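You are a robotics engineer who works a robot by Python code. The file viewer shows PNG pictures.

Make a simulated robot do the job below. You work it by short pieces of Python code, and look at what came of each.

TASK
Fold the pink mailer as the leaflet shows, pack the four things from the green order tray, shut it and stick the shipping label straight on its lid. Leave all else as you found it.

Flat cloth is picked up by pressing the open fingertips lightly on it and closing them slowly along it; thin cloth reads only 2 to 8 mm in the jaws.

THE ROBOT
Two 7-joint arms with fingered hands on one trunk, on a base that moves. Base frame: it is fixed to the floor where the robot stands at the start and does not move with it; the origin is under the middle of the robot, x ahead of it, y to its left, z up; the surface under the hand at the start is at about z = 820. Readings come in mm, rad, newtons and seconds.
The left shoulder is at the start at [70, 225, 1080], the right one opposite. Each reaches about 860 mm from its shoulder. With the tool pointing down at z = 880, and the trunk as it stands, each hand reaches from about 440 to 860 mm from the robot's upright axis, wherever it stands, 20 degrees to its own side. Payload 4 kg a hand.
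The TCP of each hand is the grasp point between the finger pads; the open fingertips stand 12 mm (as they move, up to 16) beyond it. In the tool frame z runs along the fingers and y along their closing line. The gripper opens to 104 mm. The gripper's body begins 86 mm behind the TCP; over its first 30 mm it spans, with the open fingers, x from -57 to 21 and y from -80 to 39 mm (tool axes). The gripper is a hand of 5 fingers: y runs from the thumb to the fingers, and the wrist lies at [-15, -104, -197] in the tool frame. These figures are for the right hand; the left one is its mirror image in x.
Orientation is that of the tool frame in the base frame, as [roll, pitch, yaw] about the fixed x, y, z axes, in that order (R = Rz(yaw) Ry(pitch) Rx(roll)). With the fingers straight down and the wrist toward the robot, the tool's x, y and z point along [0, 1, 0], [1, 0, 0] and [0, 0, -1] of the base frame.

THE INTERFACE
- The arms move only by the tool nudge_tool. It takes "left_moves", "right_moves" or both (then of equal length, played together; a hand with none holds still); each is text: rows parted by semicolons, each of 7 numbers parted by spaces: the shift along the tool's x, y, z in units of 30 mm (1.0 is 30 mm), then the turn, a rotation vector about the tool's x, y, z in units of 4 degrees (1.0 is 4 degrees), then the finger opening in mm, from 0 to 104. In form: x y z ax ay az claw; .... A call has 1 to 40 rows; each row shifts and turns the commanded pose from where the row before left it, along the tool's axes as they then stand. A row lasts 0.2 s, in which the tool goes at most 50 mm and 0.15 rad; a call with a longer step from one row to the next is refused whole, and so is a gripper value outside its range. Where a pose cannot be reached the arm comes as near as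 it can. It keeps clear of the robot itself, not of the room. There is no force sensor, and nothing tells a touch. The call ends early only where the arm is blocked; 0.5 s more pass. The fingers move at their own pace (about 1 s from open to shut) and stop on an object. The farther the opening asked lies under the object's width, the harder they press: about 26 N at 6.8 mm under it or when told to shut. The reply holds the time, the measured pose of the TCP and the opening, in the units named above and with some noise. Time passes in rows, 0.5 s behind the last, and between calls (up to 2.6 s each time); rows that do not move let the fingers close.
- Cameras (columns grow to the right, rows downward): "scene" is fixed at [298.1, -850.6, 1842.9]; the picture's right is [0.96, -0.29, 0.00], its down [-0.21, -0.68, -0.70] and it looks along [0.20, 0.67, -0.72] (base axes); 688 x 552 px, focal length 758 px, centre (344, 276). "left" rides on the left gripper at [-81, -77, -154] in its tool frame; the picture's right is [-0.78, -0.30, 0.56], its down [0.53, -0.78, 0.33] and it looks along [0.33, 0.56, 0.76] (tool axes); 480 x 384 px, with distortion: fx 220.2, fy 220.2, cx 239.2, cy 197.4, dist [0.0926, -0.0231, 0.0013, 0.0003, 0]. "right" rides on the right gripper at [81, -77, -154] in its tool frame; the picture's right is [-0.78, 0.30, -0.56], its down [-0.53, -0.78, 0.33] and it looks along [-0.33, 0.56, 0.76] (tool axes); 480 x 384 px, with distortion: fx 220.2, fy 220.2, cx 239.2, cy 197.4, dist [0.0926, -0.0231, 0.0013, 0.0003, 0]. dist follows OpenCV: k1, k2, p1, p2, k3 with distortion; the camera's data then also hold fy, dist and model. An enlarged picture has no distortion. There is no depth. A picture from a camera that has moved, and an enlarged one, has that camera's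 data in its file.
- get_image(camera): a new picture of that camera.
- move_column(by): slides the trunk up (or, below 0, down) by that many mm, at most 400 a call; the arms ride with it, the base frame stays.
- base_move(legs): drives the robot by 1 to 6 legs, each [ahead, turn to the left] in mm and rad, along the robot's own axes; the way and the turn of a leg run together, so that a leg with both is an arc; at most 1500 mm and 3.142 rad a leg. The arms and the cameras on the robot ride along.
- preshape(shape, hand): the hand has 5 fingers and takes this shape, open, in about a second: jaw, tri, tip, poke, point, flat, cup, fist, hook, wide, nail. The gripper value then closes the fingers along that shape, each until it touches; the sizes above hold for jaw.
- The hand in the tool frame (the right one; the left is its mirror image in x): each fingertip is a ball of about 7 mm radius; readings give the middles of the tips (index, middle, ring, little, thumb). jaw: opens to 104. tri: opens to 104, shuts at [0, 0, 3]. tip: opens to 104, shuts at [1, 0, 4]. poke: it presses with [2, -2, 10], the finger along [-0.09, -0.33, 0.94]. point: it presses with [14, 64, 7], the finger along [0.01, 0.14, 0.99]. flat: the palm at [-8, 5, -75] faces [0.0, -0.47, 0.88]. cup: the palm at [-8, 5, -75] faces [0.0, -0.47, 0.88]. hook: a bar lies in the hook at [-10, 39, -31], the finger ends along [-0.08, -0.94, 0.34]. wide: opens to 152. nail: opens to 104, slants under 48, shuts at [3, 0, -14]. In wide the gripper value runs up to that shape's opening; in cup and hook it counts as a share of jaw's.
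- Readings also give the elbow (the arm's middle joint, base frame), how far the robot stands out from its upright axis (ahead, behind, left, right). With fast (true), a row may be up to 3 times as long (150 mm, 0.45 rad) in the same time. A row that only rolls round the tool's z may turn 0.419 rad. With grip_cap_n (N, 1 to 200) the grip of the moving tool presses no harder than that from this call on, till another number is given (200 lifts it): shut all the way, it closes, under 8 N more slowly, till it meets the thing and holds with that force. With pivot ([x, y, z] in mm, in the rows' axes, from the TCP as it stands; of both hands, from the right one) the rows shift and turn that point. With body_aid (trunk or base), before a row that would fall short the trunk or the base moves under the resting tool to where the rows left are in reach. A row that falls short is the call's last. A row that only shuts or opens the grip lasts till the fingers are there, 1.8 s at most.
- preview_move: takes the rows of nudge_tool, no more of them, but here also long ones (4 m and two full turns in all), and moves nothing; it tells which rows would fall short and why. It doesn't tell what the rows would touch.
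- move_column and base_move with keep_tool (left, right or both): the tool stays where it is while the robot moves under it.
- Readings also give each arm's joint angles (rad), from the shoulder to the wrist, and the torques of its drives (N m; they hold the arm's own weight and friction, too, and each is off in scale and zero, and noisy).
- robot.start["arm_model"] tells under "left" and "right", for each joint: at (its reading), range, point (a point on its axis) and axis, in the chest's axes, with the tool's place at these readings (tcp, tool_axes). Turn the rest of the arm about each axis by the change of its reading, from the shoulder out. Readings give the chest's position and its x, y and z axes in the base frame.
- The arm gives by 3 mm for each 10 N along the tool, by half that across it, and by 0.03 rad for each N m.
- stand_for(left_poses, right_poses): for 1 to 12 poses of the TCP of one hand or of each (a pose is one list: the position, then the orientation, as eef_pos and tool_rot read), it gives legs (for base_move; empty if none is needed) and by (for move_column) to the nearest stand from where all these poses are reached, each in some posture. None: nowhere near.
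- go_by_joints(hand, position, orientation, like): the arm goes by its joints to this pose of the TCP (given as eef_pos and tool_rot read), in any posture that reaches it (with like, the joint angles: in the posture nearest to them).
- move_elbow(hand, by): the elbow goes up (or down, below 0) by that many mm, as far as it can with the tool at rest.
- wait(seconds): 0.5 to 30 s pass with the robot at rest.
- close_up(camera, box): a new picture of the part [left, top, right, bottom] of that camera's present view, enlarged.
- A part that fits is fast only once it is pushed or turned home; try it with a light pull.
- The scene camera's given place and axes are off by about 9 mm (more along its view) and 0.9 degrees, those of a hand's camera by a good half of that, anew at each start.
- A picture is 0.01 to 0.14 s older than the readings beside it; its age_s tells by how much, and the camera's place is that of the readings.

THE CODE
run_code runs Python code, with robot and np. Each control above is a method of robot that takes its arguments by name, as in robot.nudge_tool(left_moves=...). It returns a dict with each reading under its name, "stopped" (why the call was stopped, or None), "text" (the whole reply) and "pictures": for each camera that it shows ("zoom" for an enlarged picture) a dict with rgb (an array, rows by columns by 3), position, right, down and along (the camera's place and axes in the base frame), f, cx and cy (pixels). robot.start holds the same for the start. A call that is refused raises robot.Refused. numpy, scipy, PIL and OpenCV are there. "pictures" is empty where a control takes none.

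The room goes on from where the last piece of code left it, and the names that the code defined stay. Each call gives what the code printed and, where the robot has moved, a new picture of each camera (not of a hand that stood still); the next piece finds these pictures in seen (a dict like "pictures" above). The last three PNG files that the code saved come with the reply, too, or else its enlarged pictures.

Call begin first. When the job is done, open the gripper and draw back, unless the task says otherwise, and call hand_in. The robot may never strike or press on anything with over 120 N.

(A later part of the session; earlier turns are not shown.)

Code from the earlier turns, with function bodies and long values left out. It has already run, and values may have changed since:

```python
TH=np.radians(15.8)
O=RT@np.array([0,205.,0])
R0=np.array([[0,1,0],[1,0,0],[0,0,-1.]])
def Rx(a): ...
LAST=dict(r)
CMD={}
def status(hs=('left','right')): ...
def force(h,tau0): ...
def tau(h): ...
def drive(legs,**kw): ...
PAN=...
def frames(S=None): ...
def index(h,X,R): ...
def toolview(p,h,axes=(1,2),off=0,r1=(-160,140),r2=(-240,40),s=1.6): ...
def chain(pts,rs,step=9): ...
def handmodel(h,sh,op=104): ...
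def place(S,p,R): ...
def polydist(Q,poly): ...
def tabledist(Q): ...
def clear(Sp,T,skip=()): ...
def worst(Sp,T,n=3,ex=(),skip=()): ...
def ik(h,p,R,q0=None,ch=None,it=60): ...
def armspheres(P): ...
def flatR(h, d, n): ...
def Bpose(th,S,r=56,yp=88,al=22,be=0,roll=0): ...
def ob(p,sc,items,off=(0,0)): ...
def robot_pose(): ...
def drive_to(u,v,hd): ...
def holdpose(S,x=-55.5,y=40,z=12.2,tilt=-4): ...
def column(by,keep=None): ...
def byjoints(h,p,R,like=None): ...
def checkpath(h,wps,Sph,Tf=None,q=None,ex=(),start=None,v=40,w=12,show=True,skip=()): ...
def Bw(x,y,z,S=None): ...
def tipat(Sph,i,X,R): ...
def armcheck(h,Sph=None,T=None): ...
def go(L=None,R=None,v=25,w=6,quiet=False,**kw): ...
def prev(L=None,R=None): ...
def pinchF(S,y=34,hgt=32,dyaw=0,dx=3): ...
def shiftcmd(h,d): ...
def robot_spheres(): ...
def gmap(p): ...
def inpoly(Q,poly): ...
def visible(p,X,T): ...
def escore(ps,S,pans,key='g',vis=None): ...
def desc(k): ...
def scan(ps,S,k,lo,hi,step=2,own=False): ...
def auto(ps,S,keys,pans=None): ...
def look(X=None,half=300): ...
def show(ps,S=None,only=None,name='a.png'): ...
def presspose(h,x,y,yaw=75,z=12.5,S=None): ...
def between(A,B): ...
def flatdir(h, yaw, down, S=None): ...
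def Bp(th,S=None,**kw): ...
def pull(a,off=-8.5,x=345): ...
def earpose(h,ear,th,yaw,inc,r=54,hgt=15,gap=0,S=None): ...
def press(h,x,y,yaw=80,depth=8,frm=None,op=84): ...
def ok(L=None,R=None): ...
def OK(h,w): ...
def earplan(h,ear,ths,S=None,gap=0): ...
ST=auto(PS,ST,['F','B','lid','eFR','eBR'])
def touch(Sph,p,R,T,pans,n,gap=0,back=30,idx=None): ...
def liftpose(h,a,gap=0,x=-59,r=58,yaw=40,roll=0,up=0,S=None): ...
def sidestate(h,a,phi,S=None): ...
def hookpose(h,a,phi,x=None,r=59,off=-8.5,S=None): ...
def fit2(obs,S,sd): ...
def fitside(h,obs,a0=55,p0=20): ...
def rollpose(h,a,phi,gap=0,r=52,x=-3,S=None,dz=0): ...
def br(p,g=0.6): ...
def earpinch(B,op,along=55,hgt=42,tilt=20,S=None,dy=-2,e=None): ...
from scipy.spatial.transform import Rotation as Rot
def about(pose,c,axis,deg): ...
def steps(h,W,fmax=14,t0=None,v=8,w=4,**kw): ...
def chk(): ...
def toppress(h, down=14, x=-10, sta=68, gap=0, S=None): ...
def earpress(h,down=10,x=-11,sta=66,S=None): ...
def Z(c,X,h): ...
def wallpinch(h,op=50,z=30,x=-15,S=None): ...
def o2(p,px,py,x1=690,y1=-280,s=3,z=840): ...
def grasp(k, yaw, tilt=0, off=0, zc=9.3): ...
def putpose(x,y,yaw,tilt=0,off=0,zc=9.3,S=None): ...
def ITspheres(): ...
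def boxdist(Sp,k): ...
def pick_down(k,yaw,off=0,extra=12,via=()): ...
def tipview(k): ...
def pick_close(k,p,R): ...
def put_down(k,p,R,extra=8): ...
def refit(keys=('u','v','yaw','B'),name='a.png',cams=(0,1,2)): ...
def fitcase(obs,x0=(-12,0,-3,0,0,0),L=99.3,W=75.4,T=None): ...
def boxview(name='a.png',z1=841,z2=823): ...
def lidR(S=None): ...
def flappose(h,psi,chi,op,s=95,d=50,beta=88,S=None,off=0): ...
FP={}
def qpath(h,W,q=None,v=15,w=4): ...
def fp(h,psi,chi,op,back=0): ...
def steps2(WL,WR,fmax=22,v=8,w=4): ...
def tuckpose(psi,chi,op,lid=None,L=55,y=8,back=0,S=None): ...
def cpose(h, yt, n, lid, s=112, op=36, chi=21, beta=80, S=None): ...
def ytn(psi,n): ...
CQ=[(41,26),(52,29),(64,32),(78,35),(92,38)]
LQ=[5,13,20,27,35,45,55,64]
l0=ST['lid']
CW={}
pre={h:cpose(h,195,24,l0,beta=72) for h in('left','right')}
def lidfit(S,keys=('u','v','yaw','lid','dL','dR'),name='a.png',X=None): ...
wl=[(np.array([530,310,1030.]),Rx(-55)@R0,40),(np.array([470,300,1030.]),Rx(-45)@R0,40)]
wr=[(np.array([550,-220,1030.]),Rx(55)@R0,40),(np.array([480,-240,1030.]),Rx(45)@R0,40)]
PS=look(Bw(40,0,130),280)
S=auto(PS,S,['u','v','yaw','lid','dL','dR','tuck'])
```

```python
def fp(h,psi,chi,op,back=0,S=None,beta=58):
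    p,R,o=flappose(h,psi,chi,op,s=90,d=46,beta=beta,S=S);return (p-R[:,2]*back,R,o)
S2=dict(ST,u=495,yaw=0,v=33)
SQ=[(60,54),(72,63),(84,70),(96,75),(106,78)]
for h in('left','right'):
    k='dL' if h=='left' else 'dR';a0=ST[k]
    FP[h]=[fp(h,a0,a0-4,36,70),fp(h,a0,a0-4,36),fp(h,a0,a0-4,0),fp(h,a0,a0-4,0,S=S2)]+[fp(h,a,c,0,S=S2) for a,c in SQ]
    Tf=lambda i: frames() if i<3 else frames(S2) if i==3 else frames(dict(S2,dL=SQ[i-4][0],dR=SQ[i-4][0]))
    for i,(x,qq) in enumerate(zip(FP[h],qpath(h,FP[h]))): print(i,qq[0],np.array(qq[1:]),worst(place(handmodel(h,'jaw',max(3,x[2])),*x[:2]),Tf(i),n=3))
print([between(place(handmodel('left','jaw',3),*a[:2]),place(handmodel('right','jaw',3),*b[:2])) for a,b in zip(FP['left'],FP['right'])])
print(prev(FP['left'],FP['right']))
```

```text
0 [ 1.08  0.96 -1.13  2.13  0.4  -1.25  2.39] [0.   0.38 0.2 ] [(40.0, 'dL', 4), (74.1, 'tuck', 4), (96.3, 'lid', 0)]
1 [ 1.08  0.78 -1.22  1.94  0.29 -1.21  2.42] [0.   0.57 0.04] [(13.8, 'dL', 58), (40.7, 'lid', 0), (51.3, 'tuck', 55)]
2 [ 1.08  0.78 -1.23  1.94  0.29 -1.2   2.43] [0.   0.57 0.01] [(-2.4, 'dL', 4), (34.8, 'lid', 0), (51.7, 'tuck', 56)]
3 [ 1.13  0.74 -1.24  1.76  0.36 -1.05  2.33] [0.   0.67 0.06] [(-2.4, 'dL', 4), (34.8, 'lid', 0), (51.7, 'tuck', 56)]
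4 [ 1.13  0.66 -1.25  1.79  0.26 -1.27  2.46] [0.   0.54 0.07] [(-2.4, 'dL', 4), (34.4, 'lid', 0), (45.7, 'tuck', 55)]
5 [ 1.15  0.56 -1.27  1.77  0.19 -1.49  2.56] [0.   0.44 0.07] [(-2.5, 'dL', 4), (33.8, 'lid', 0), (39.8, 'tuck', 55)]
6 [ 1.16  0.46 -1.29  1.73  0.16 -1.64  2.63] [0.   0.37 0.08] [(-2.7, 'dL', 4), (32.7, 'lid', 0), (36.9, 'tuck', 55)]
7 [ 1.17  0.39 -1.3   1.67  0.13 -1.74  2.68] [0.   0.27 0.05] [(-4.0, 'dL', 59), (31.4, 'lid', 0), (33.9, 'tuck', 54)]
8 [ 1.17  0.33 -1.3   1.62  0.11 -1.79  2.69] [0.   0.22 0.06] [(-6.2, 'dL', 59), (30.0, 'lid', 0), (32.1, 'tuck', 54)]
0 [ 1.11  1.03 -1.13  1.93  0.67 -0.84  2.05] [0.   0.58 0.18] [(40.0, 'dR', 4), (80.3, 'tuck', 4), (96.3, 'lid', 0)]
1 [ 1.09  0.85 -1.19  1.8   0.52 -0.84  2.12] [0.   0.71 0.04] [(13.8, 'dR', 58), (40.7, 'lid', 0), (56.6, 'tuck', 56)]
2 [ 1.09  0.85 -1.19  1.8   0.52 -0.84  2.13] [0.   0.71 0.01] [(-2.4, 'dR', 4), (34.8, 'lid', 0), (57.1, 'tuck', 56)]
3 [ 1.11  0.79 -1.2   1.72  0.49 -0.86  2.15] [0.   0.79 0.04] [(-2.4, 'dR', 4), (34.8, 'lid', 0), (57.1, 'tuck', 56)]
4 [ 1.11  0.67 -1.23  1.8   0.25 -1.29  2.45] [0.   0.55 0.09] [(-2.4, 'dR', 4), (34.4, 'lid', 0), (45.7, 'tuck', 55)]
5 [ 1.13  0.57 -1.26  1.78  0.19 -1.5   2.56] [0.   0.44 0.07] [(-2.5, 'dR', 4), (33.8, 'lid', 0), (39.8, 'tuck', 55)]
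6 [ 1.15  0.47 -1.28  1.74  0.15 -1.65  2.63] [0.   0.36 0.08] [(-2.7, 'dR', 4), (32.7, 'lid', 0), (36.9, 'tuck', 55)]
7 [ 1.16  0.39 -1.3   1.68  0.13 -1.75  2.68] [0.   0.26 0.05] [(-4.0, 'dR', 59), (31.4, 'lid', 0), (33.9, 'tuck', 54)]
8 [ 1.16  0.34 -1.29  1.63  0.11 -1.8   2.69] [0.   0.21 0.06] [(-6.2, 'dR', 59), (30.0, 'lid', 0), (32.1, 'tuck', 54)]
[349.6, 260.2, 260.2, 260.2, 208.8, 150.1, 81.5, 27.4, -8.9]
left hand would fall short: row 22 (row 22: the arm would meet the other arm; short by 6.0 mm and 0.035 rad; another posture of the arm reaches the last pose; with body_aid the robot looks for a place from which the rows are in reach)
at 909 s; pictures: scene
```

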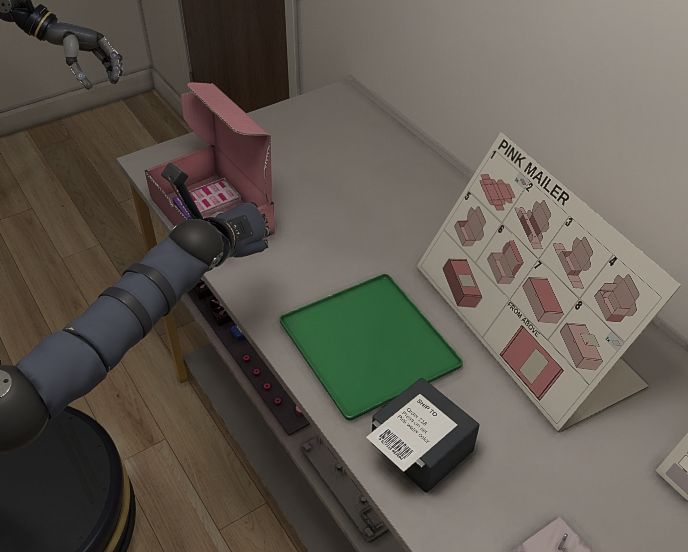

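```python
SQ=[(60,54),(72,62),(84,67),(94,69),(102,69)]
for h in FP: FP[h]=FP[h][:4]+[fp(h,a,c,0,S=S2) for a,c in SQ]
print([between(place(handmodel('left','jaw',3),*a[:2]),place(handmodel('right','jaw',3),*b[:2])) for a,b in zip(FP['left'],FP['right'])])
ok(FP['left'],FP['right'])
go(FP['left'][:1],FP['right'][:1],v=20,w=5,quiet=True);go(FP['left'][1:2],FP['right'][1:2],v=10)
PS=look(Bw(40,0,130),280);show(PS,name='b.png')
go(FP['left'][2:3],FP['right'][2:3],grip_cap_n=18,quiet=True);tL0=tau('left');tR0=tau('right')
steps2(FP['left'][3:7],FP['right'][3:7],v=6)
S,PS=lidfit(dict(S2,dL=78,dR=76))
```

```text
[349.6, 260.2, 260.2, 260.2, 208.8, 155.4, 102.8, 72.6, 59.9]
left pos [507.3 176.4 986. ] err [-0.9 -1.7 -1.7] ang 0.2 open 36.5 jaw q [ 0.94  0.73 -1.04  1.94  0.25 -1.24  2.31]
right pos [ 530.2 -109.3  986.4] err [-0.3  1.  -0.9] ang 0.2 open 36.4 jaw q [ 1.07  0.85 -1.17  1.81  0.52 -0.85  2.12]
0 L [-0.  -2.   0.7] [-1.2  0.7 -2.5] 0.0 | R [0.7 0.4 1.2] [-2.9 -1.5  0.1] 0.0
1 L [-0.3  0.3  0.4] [-5.4  4.5 -1.6] 0.0 | R [-0.7 -1.2  0. ] [-2.  -4.   0.9] 0.0
2 L [-0.   1.3 -0.2] [-6.4  6.7 -1.3] 0.0 | R [-0.5 -2.7  0.4] [-3.7 -5.9  0.9] 0.0
3 L [-0.8  1.2 -0.6] [-5.9  9.4 -2.1] 0.0 | R [-1.2 -1.8  0.6] [-3.5 -8.5  0.9] 0.0
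{'u': 487.4, 'v': 32.7, 'yaw': -0.1, 'lid': -3.5, 'dL': 81.2, 'dR': 82.9}
at 921 s; pictures: scene, right, left, b.png, a.png
```

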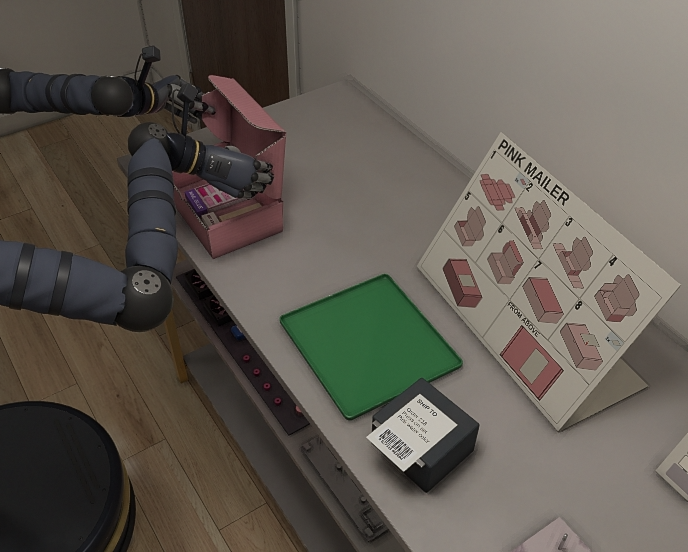

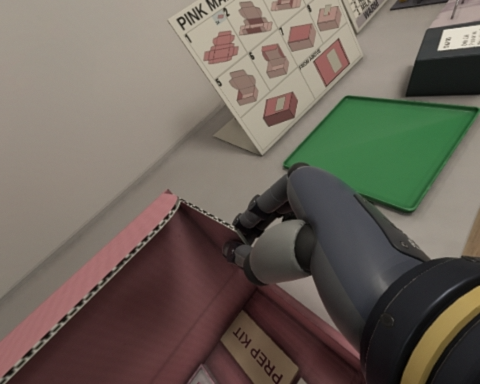

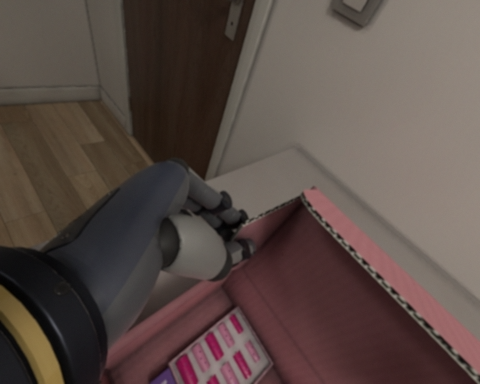

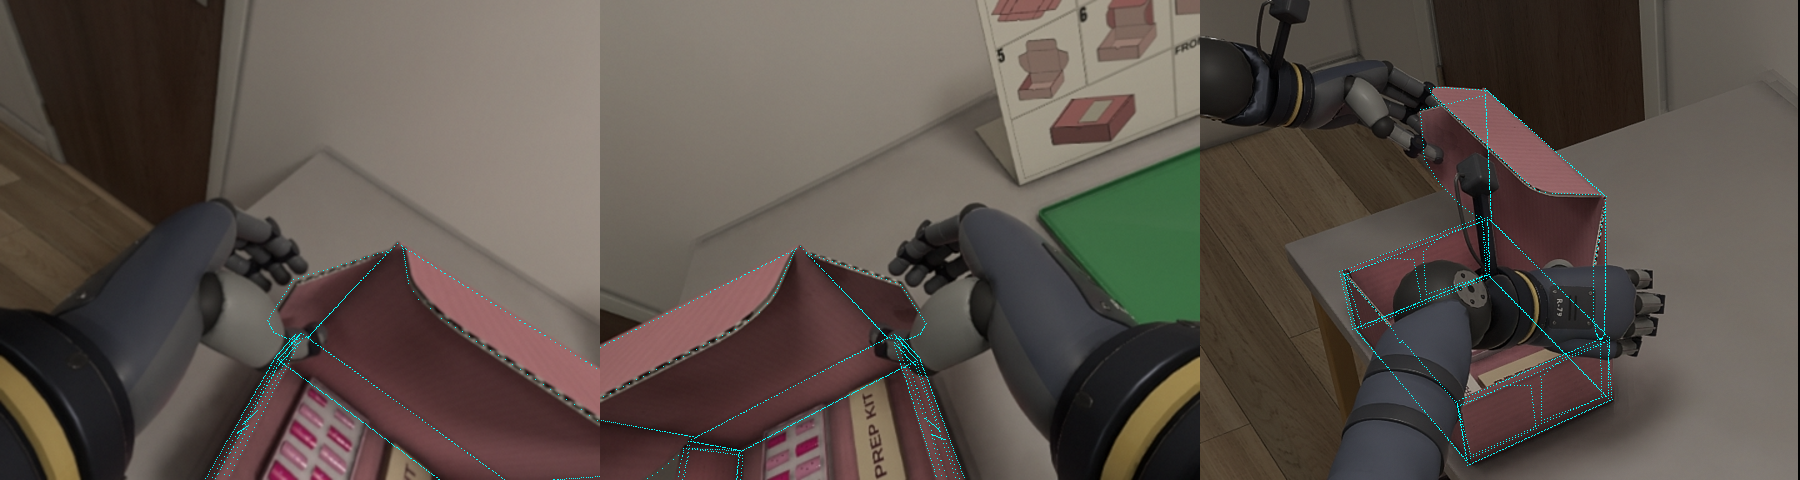

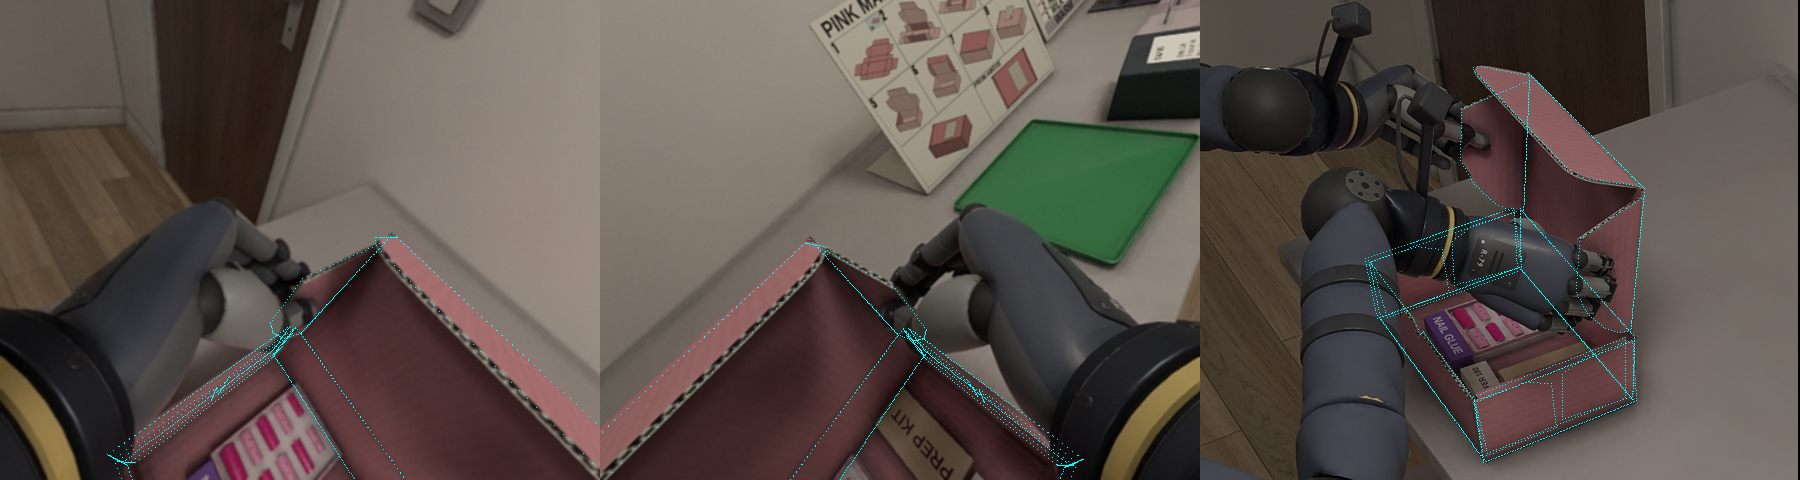

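```python
import inspect
print(S); print(ST); print(PAN)
status()
```

```text
{'F': 90, 'B': np.float64(84.77510238286376), 'lid': np.float64(-3.503781394200228), 'tuck': np.float64(71.87685951914536), 'eFL': 90, 'eBL': 90, 'dL': np.float64(81.1612332201614), 'SL': 90, 'tL': 90, 'IL': 90, 'eFR': 90, 'eBR': 90, 'dR': np.float64(82.89733383809461), 'SR': 90, 'tR': 88, 'IR': 92, 'u': np.float64(487.44797799645585), 'v': np.float64(32.749165703939504), 'yaw': np.float64(-0.07479070429139262), 'z': 821.6, 'roll': 0.0, 'pitch': 0.0}
{'F': 90, 'B': np.float64(84.77510238286376), 'lid': np.float64(0.5463923998281884), 'tuck': np.float64(71.87685951914536), 'eFL': 90, 'eBL': 90, 'dL': np.float64(49.238480738400966), 'SL': 90, 'tL': 90, 'IL': 90, 'eFR': 90, 'eBR': 90, 'dR': np.float64(40.919667101854046), 'SR': 90, 'tR': 88, 'IR': 92, 'u': np.float64(461.3020012908105), 'v': np.float64(32.83195692945096), 'yaw': np.float64(3.3552329944936776), 'z': 821.6, 'roll': 0.0, 'pitch': 0.0}
{'base': (None, None, None, [(-76, -120), (76, -120), (76, 120), (-76, 120)]), 'F': ('base', (-76, 0), (0, 1, 0), [(-76, -116), (-148, -116), (-148, -9), (-139, 0), (-148, 9), (-148, 116), (-76, 116)]), 'B': ('base', (76, 0), (0, -1, 0), [(76, -116), (148, -116), (148, 116), (76, 116)]), 'lid': ('B', (148, 0), (0, -1, 0), [(148, -108), (296, -108), (296, 108), (148, 108)]), 'tuck': ('lid', (296, 0), (0, -1, 0), [(296, -104), (350, -104), (360, -100), (364, -90), (364, 90), (360, 100), (350, 104), (296, 104)]), 'eFL': ('F', (0, 116), (1, 0, 0), [(-79, 116), (-79, 189), (-132, 189), (-144, 166), (-146, 116)]), 'eBL': ('B', (0, 116), (1, 0, 0), [(79, 116), (79, 189), (131, 189), (143, 166), (146, 116)]), 'dL': ('lid', (0, 108), (1, 0, 0), [(149, 108), (153, 123), (162, 137), (185, 158), (212, 172), (266,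 172), (289, 108)]), 'SL': ('base', (0, 120), (1, 0, 0), [(-78, 120), (-78, 192), (78, 192), (78, 120)]), 'tL': ('SL', (0, 192), (1, 0, 0), [(-75, 192), (-75, 199), (75, 199), (75, 192)]), 'IL': ('tL', (0, 199), (1, 0, 0), [(-75, 199), (-70.5, 269), (70.5, 269), (75, 199)]), 'eFR': ('F', (0, -116), (-1, 0, 0), [(-79, -116), (-79, -189), (-132, -189), (-144, -166), (-146, -116)]), 'eBR': ('B', (0, -116), (-1, 0, 0), [(79, -116), (79, -189), (131, -189), (143, -166), (146, -116)]), 'dR': ('lid', (0, -108), (-1, 0, 0), [(149, -108), (153, -123), (162, -137), (185, -158), (212, -172), (266, -172), (289, -108)]), 'SR': ('base', (0, -120), (-1, 0, 0), [(-78, -120), (-78, -192), (78, -192), (78, -120)]), 'tR': ('SR', (0, -192), (-1, 0, 0), [(-75, -192), (-75, -199), (75, -199), (75, -192)]), 'IR': ('tR', (0, -199), (-1, 0, 0), [(-75, -199), (-70.5, -269), (70.5, -269), (75, -199)])}
left pos [537.1 150.9 988.1] err [-0.8  1.2 -0.6] ang 0.7 open 0.0 jaw q [ 0.99  0.44 -1.08  1.75  0.03 -1.61  2.45]
right pos [536.7 -85.5 989.3] err [-1.2 -1.8  0.6] ang 0.5 open 0.0 jaw q [ 1.09  0.49 -1.2   1.76  0.11 -1.61  2.56]
at 921 s; pictures: none, as the robot has not moved
```

```python
steps2(FP['left'][7:],FP['right'][7:])
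S,PS=lidfit(S)
print({k:round(float(S[k]),1) for k in ['u','v','yaw','lid','dL','dR']})
```

```text
0 L [-0.1  2.8 -0.6] [-5.7 12.7 -2.2] 0.0 | R [ 1.  -4.7  1.4] [ -3.8 -11.9   0.8] 0.0
1 L [2.1 4.9 1.1] [-5.5 15.3 -2.3] 0.0 | R [-0.9 -6.   1.8] [ -3.5 -15.2   2.5] 0.0
{'u': 490.1, 'v': 33.0, 'yaw': -0.2, 'lid': -3.6, 'dL': 93.5, 'dR': 94.0}
{'u': 490.1, 'v': 33.0, 'yaw': -0.2, 'lid': -3.6, 'dL': 93.5, 'dR': 94.0}
at 922 s; pictures: scene, right, left, a.png
```

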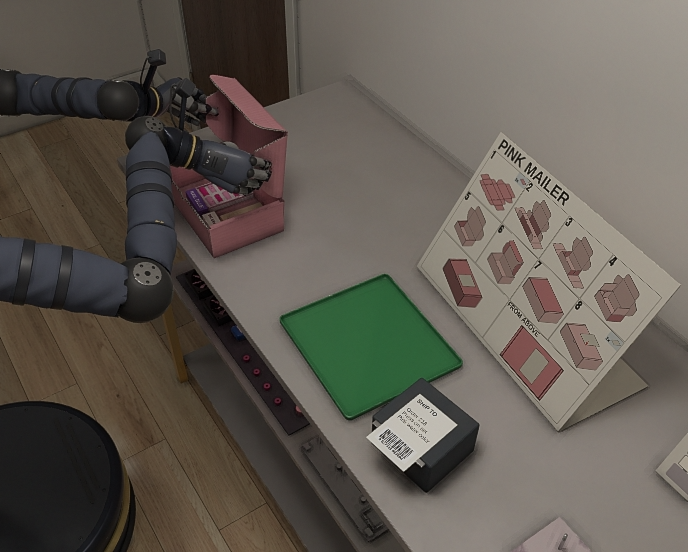

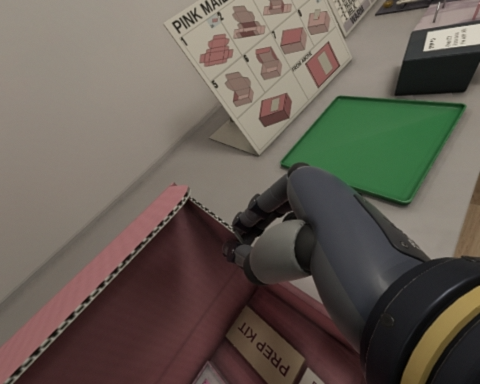

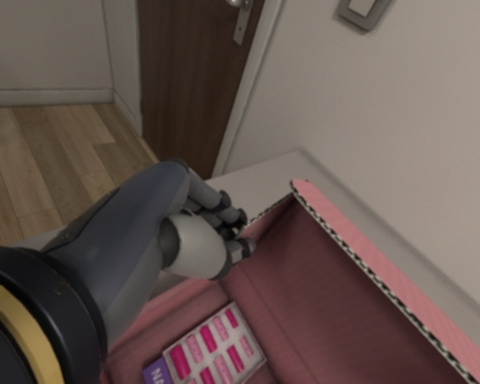

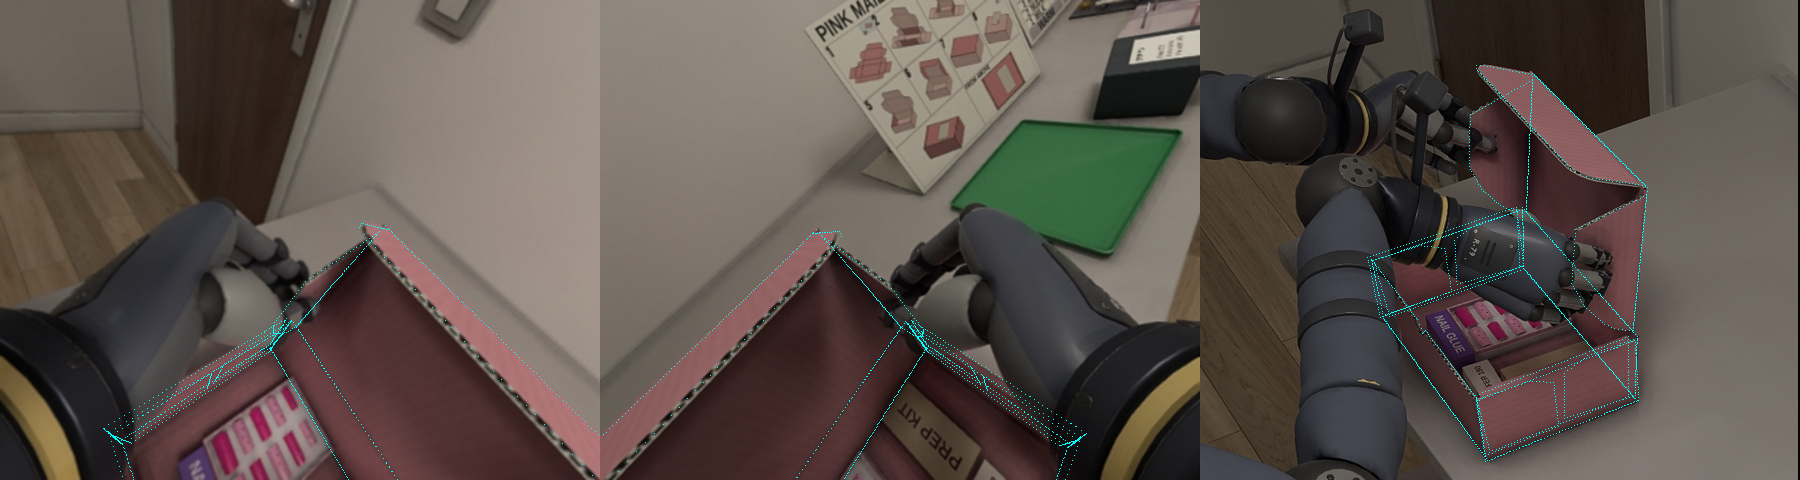

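```python
S3=dict(S2,u=492.5,lid=-2)
EX={h:[fp(h,ps,69,0,S=S3) for ps in(109,116)] for h in('left','right')}
for a,b,ps in zip(EX['left'],EX['right'],(102,108)):
    A=place(handmodel('left','jaw',0),a[0],a[1]);B=place(handmodel('right','jaw',0),b[0],b[1])
    T=frames(dict(S,dL=ps,dR=ps))
    print(a[0].round(1),b[0].round(1),between(A,B),worst(A,T,skip=('dL',)),worst(B,T,skip=('dR',)))
print(prev(EX['left'],EX['right']))
print(checkpath if 0 else '')
for h in EX: print(h,CMD[h][0].round(1),LAST[h+'_joint angles'],LAST[h+'_elbow'] if h+'_elbow' in LAST else None)
```

```text
[541.8 129.9 990.1] [541.8 -63.9 990.1] 49.0 [(28.9, 'lid', 0), (35.5, 'tuck', 56), (61.9, 'IL', 3)] [(28.2, 'lid', 0), (35.0, 'tuck', 56), (61.7, 'IR', 3)]
[543.9 124.7 989.8] [543.9 -58.7 989.8] 38.7 [(26.7, 'lid', 0), (33.8, 'tuck', 56), (61.7, 'IL', 3)] [(26.1, 'lid', 0), (33.4, 'tuck', 56), (61.4, 'IR', 3)]
every row is in reach

left [538.5 135.3 988.7] [1.016, 0.38, -1.107, 1.707, 0.007, -1.667, 2.482] [37.4, 604.8, 1021.7]
right [538.5 -69.3 988.7] [1.093, 0.431, -1.206, 1.723, 0.087, -1.667, 2.571] [233.9, -47.1, 1044.4]
at 922 s; pictures: scene
```

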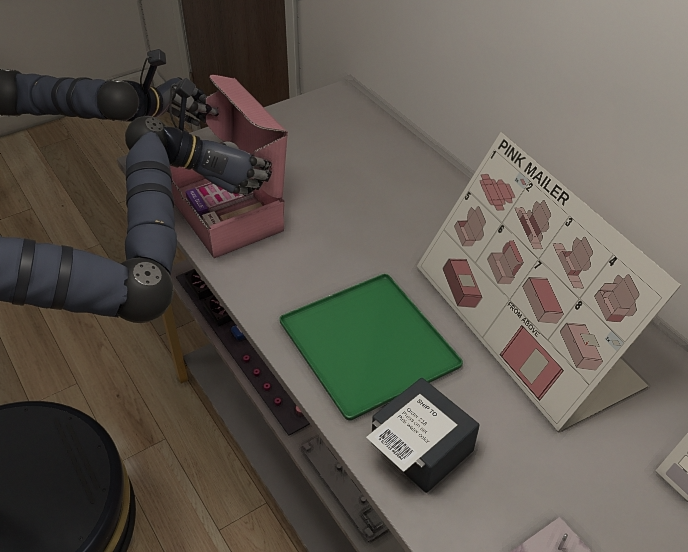

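```python
steps2(EX['left'],EX['right'],fmax=21)
S,PS=lidfit(S)
print({k:round(float(S[k]),1) for k in ['u','v','yaw','lid','dL','dR']})
```

```text
0 L [-0.5  7.5 -0.8] [-5.4 18.4 -2.5] 0.0 | R [ 1.2 -7.7  1.2] [ -3.4 -17.4   2.7] 0.0
1 L [-1.3  8.9 -0.6] [-4.4 21.9 -3. ] 0.0 | R [ 0.8 -9.8  0.4] [ -4.2 -20.8   3.1] 0.0
force limit
{'u': 492.9, 'v': 32.4, 'yaw': 0.2, 'lid': -5.7, 'dL': 101.2, 'dR': 101.9}
{'u': 492.9, 'v': 32.4, 'yaw': 0.2, 'lid': -5.7, 'dL': 101.2, 'dR': 101.9}
at 924 s; pictures: scene, right, left, a.png
```

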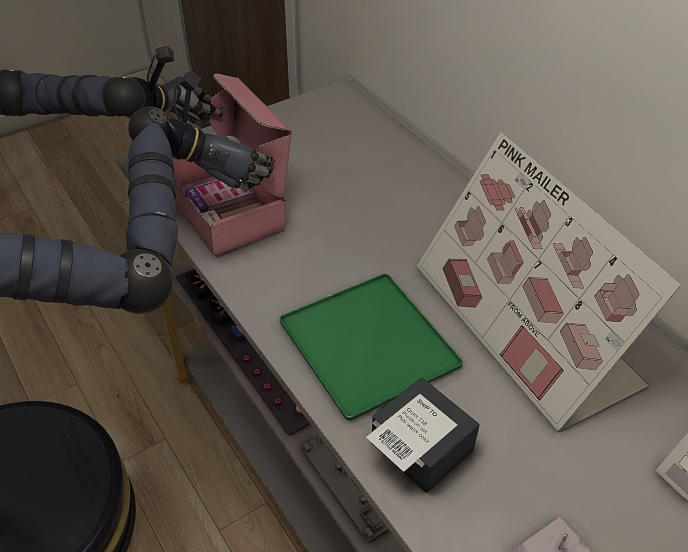

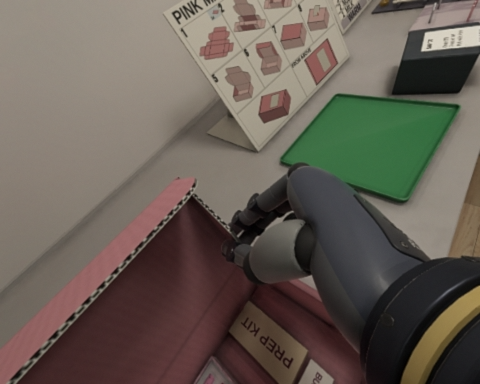

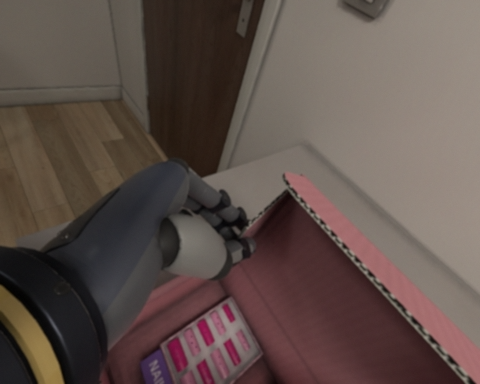

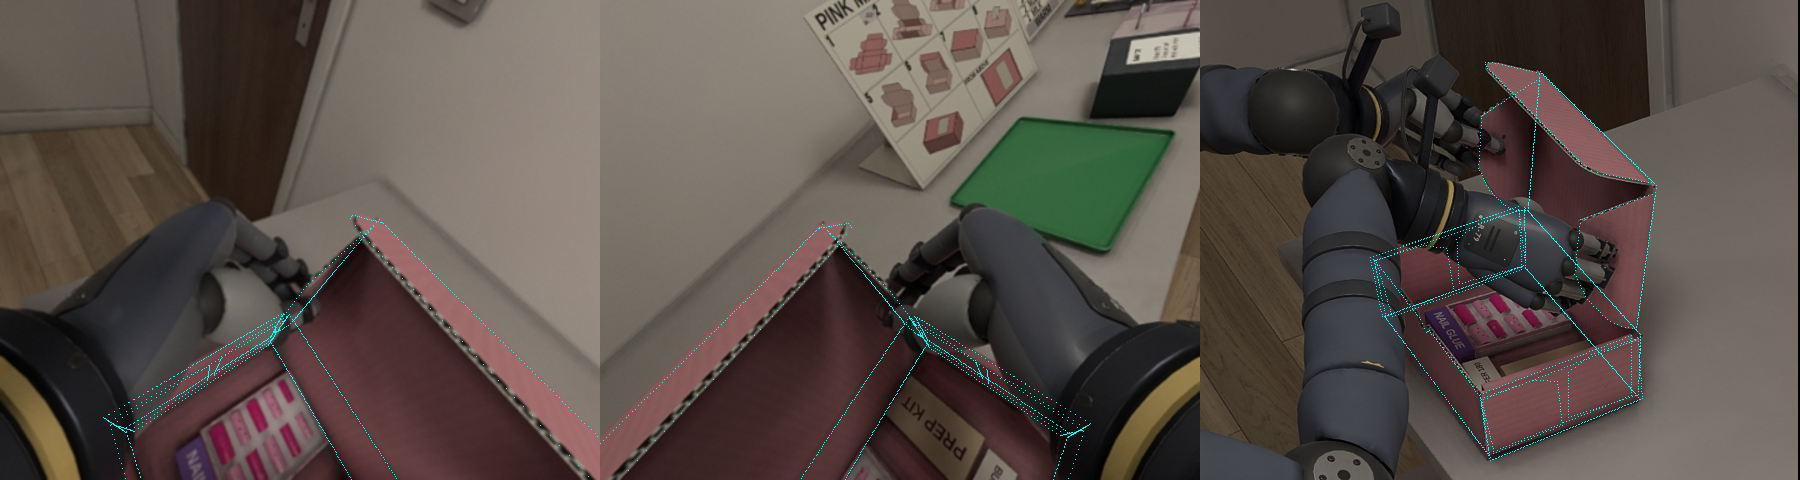

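```python
S3=dict(S2,u=492.5,v=32.6,lid=-2)
RT={h:[fp(h,ps,ch,0,S=S3) for ps,ch in((104,69),(92,69),(82,68),(73,66))] for h in('left','right')}
OP={h:[fp(h,73,66,36,S=S3),fp(h,73,66,36,S=S3),fp(h,73,66,36,back=60,S=S3)] for h in RT}
ok(RT['left']+OP['left'],RT['right']+OP['right'])
steps2(RT['left'],RT['right'],fmax=30)
go(OP['left'][:2],OP['right'][:2],quiet=True);robot.wait(seconds=0.6)
go(OP['left'][2:],OP['right'][2:],v=15)
S=dict(S,dL=72,dR=72,lid=-2)
S,PS=lidfit(S)
```

```text
Traceback (most recent call last):
  File "code15", line 17, in jac
    p,R,P,A=fk(h,q); p=p if at is None else at
            ~~^^^^^
  File "code15", line 7, in fk
    m=AM[h];cp,cR=ch or chest()
                        ~~~~~^^
  File "code15", line 5, in chest
    return toW(r['chest position']), RT.T@np.array(r['chest axes']).T
           ~~~^^^^^^^^^^^^^^^^^^^^^
  File "code6", line 3, in toW
    def toW(X): return (np.asarray(X,float)-O)@RT
                       ~~~~~~~~~~~~~~~~~~~~~~~^~~
ValueError: matmul: Input operand 1 does not have enough dimensions (has 0, gufunc core with signature (n?,k),(k,m?)->(n?,m?) requires 1)
at 925 s; pictures: scene, right, left
```

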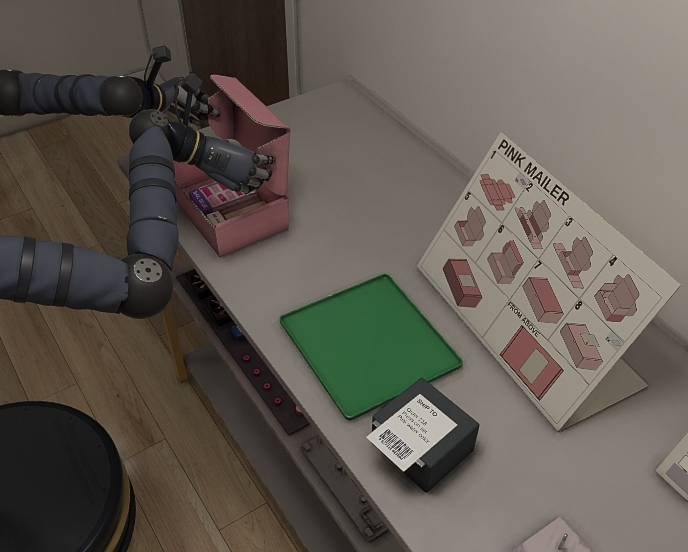

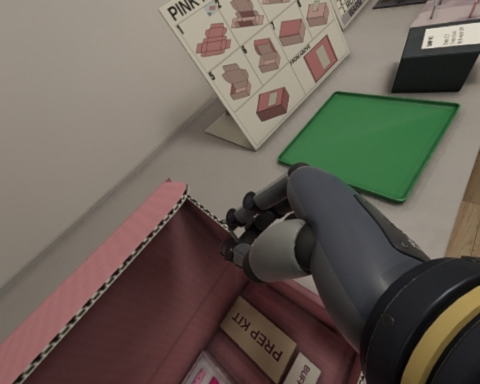

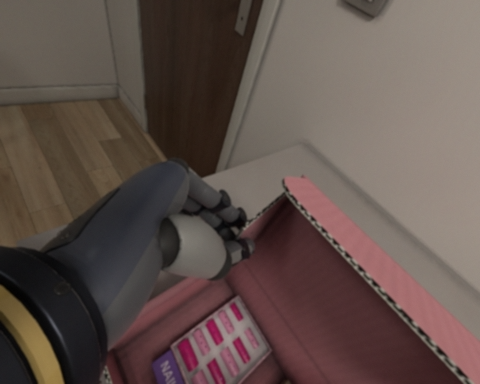

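```python
RET=RT
import linecache
th_=np.arctan2(-O[0],O[1]);print(th_,TH)
RT=Rot.from_euler('z',th_).as_matrix()
print(RT@[0,205,0],O)
status()
print(force('left',tL0).round(1),force('right',tR0).round(1))
S,PS=lidfit(dict(S,dL=95,dR=95,lid=-3))
```

```text
0.27576202181510406 0.27576202181510406
[-55.817 197.255   0.   ] [-55.817 197.255   0.   ]
left pos [541.2 137.3 988.6] err [ 0.6  3.9 -1.7] ang 1.3 open 0.0 jaw q [ 1.03  0.36 -1.08  1.68  0.04 -1.69  2.45]
right pos [541.4 -76.  990.7] err [ 0.7 -7.9  0.4] ang 1.5 open 0.0 jaw q [ 1.1   0.41 -1.18  1.69  0.13 -1.68  2.54]
[-3.  14.1 -3. ] [ -0.7 -14.3  -0.4]
{'u': 497.1, 'v': 30.5, 'yaw': 1.3, 'lid': -3.0, 'dL': 94.8, 'dR': 97.3}
at 925 s; pictures: a.png
```

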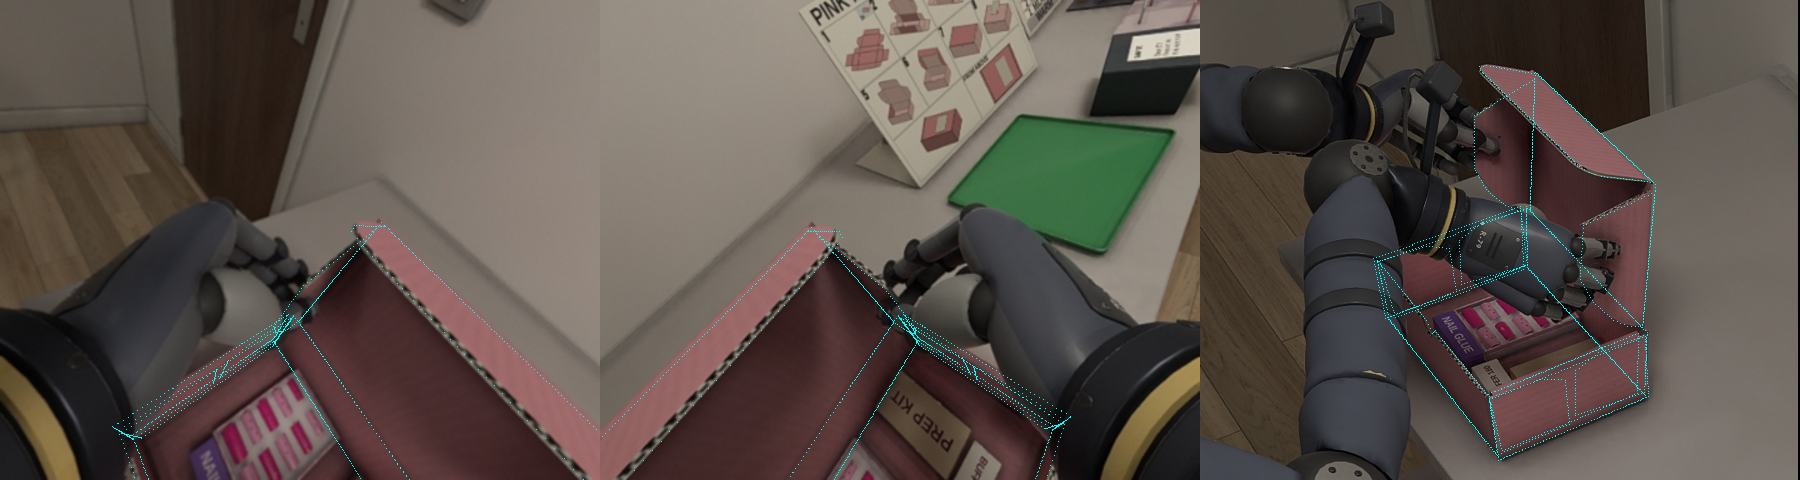

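```python
ok(RET['left'][1:]+OP['left'],RET['right'][1:]+OP['right'])
steps2(RET['left'][1:],RET['right'][1:],fmax=30)
go(OP['left'][:2],OP['right'][:2],quiet=True);robot.wait(seconds=0.6)
go(OP['left'][2:],OP['right'][2:],v=15)
S=dict(S,dL=72,dR=72,lid=-2)
S,PS=lidfit(S)
```

```text
0 L [-0.1  1.4 -1.8] [-4.5  8.3 -1.8] 0.0 | R [ 0.  -0.7 -0.6] [-0.3 -7.2  0.6] 0.0
1 L [ 0.6  0.1 -0.5] [-4.2  5.  -2.1] 0.0 | R [ 0.9  1.2 -0.3] [-2.  -4.9  0.3] 0.0
2 L [ 0.6 -0.9  0.2] [-3.3  3.5 -2.5] 0.0 | R [-0.9 -0.8 -0.6] [-0.9 -2.4  0.1] 0.0
left pos [ 499.5  177.9 1026.5] err [ 0.1 -0.8 -1. ] ang 0.2 open 35.8 jaw q [ 1.03  0.55 -1.02  1.94  0.18 -1.73  2.39]
right pos [ 500.1 -115.3 1027.3] err [ 0.8 -1.8 -0.2] ang 0.3 open 32.4 jaw q [ 1.1   0.6  -1.11  1.96  0.24 -1.72  2.48]
{'u': 493.6, 'v': 32.8, 'yaw': 0.1, 'lid': -2.1, 'dL': 69.0, 'dR': 68.3}
at 931 s; pictures: scene, right, left, a.png
```

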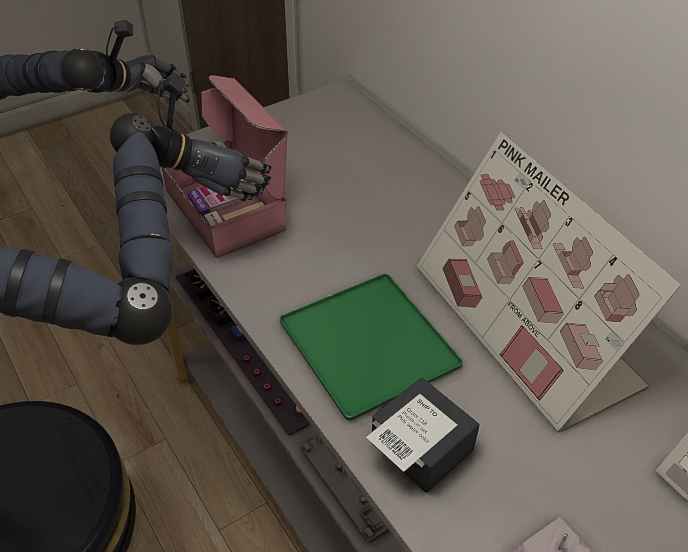

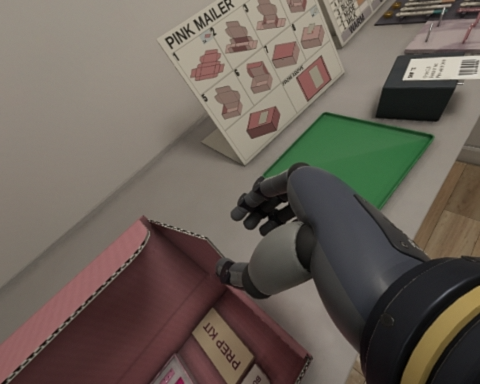

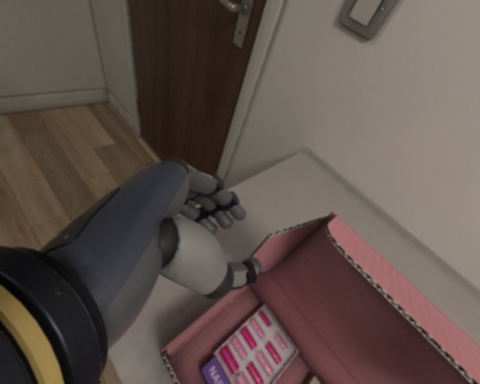

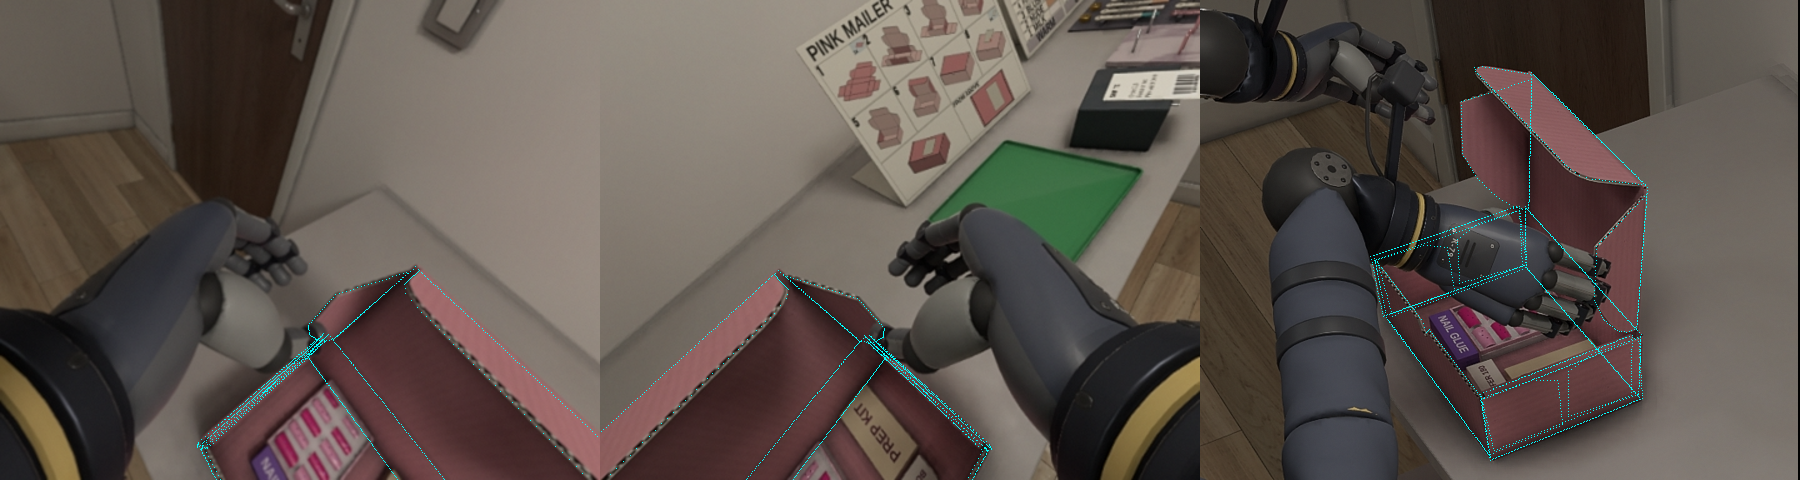

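```python
ST.update(S)
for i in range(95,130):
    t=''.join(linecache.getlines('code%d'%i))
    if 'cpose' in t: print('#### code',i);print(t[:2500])
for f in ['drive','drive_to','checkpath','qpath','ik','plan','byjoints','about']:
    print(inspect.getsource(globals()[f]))
```

```text
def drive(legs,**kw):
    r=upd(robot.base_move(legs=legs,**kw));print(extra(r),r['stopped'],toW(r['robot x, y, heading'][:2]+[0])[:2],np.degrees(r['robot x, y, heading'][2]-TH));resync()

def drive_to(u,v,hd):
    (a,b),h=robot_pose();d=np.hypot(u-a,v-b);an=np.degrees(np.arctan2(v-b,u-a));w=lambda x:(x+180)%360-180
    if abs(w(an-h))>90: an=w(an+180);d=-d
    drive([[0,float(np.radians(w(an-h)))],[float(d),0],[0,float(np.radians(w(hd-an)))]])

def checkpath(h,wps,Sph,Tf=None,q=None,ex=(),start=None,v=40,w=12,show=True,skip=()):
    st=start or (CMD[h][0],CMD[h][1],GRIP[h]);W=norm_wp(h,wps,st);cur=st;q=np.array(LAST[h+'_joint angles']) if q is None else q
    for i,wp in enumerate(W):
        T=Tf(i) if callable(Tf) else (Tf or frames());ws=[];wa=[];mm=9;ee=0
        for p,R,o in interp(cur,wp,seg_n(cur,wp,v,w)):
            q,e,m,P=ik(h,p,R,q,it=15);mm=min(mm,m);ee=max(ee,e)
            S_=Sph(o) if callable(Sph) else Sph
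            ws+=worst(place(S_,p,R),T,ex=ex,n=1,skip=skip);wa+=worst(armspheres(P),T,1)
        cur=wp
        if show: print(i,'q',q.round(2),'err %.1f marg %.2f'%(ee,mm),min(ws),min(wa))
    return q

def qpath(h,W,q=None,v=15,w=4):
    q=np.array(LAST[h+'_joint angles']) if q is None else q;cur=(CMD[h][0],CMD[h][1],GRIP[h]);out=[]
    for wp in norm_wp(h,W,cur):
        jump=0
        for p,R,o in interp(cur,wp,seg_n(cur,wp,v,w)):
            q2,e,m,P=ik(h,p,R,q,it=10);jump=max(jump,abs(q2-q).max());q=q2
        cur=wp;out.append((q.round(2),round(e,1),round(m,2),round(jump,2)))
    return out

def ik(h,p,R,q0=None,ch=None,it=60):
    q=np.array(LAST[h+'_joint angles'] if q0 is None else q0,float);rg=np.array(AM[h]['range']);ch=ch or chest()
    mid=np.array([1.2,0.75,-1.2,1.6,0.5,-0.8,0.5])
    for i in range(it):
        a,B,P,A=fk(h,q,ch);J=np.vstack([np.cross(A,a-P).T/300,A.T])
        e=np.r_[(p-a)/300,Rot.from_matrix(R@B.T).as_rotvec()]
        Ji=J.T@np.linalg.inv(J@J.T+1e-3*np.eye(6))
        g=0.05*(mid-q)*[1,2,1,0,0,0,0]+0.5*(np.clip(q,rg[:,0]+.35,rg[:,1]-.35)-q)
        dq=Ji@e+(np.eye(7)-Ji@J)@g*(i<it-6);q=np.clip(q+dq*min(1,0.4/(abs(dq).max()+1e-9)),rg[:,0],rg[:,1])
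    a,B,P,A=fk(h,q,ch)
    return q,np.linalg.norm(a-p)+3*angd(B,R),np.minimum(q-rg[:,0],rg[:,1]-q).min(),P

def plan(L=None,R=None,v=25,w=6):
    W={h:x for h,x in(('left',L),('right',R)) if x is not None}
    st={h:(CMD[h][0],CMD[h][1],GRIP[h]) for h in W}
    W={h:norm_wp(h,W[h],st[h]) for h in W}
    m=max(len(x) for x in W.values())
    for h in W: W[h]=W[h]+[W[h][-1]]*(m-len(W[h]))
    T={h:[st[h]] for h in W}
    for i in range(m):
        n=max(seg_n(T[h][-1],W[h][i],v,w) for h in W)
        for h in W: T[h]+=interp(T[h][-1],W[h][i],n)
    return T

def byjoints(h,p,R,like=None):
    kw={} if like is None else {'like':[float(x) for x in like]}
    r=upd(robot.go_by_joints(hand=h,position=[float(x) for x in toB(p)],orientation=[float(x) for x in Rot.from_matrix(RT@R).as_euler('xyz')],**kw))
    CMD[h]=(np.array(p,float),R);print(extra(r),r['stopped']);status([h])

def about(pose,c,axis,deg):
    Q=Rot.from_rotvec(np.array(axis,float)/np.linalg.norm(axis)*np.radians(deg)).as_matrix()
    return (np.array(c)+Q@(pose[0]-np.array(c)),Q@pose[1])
at 931 s; pictures: none, as the robot has not moved
```

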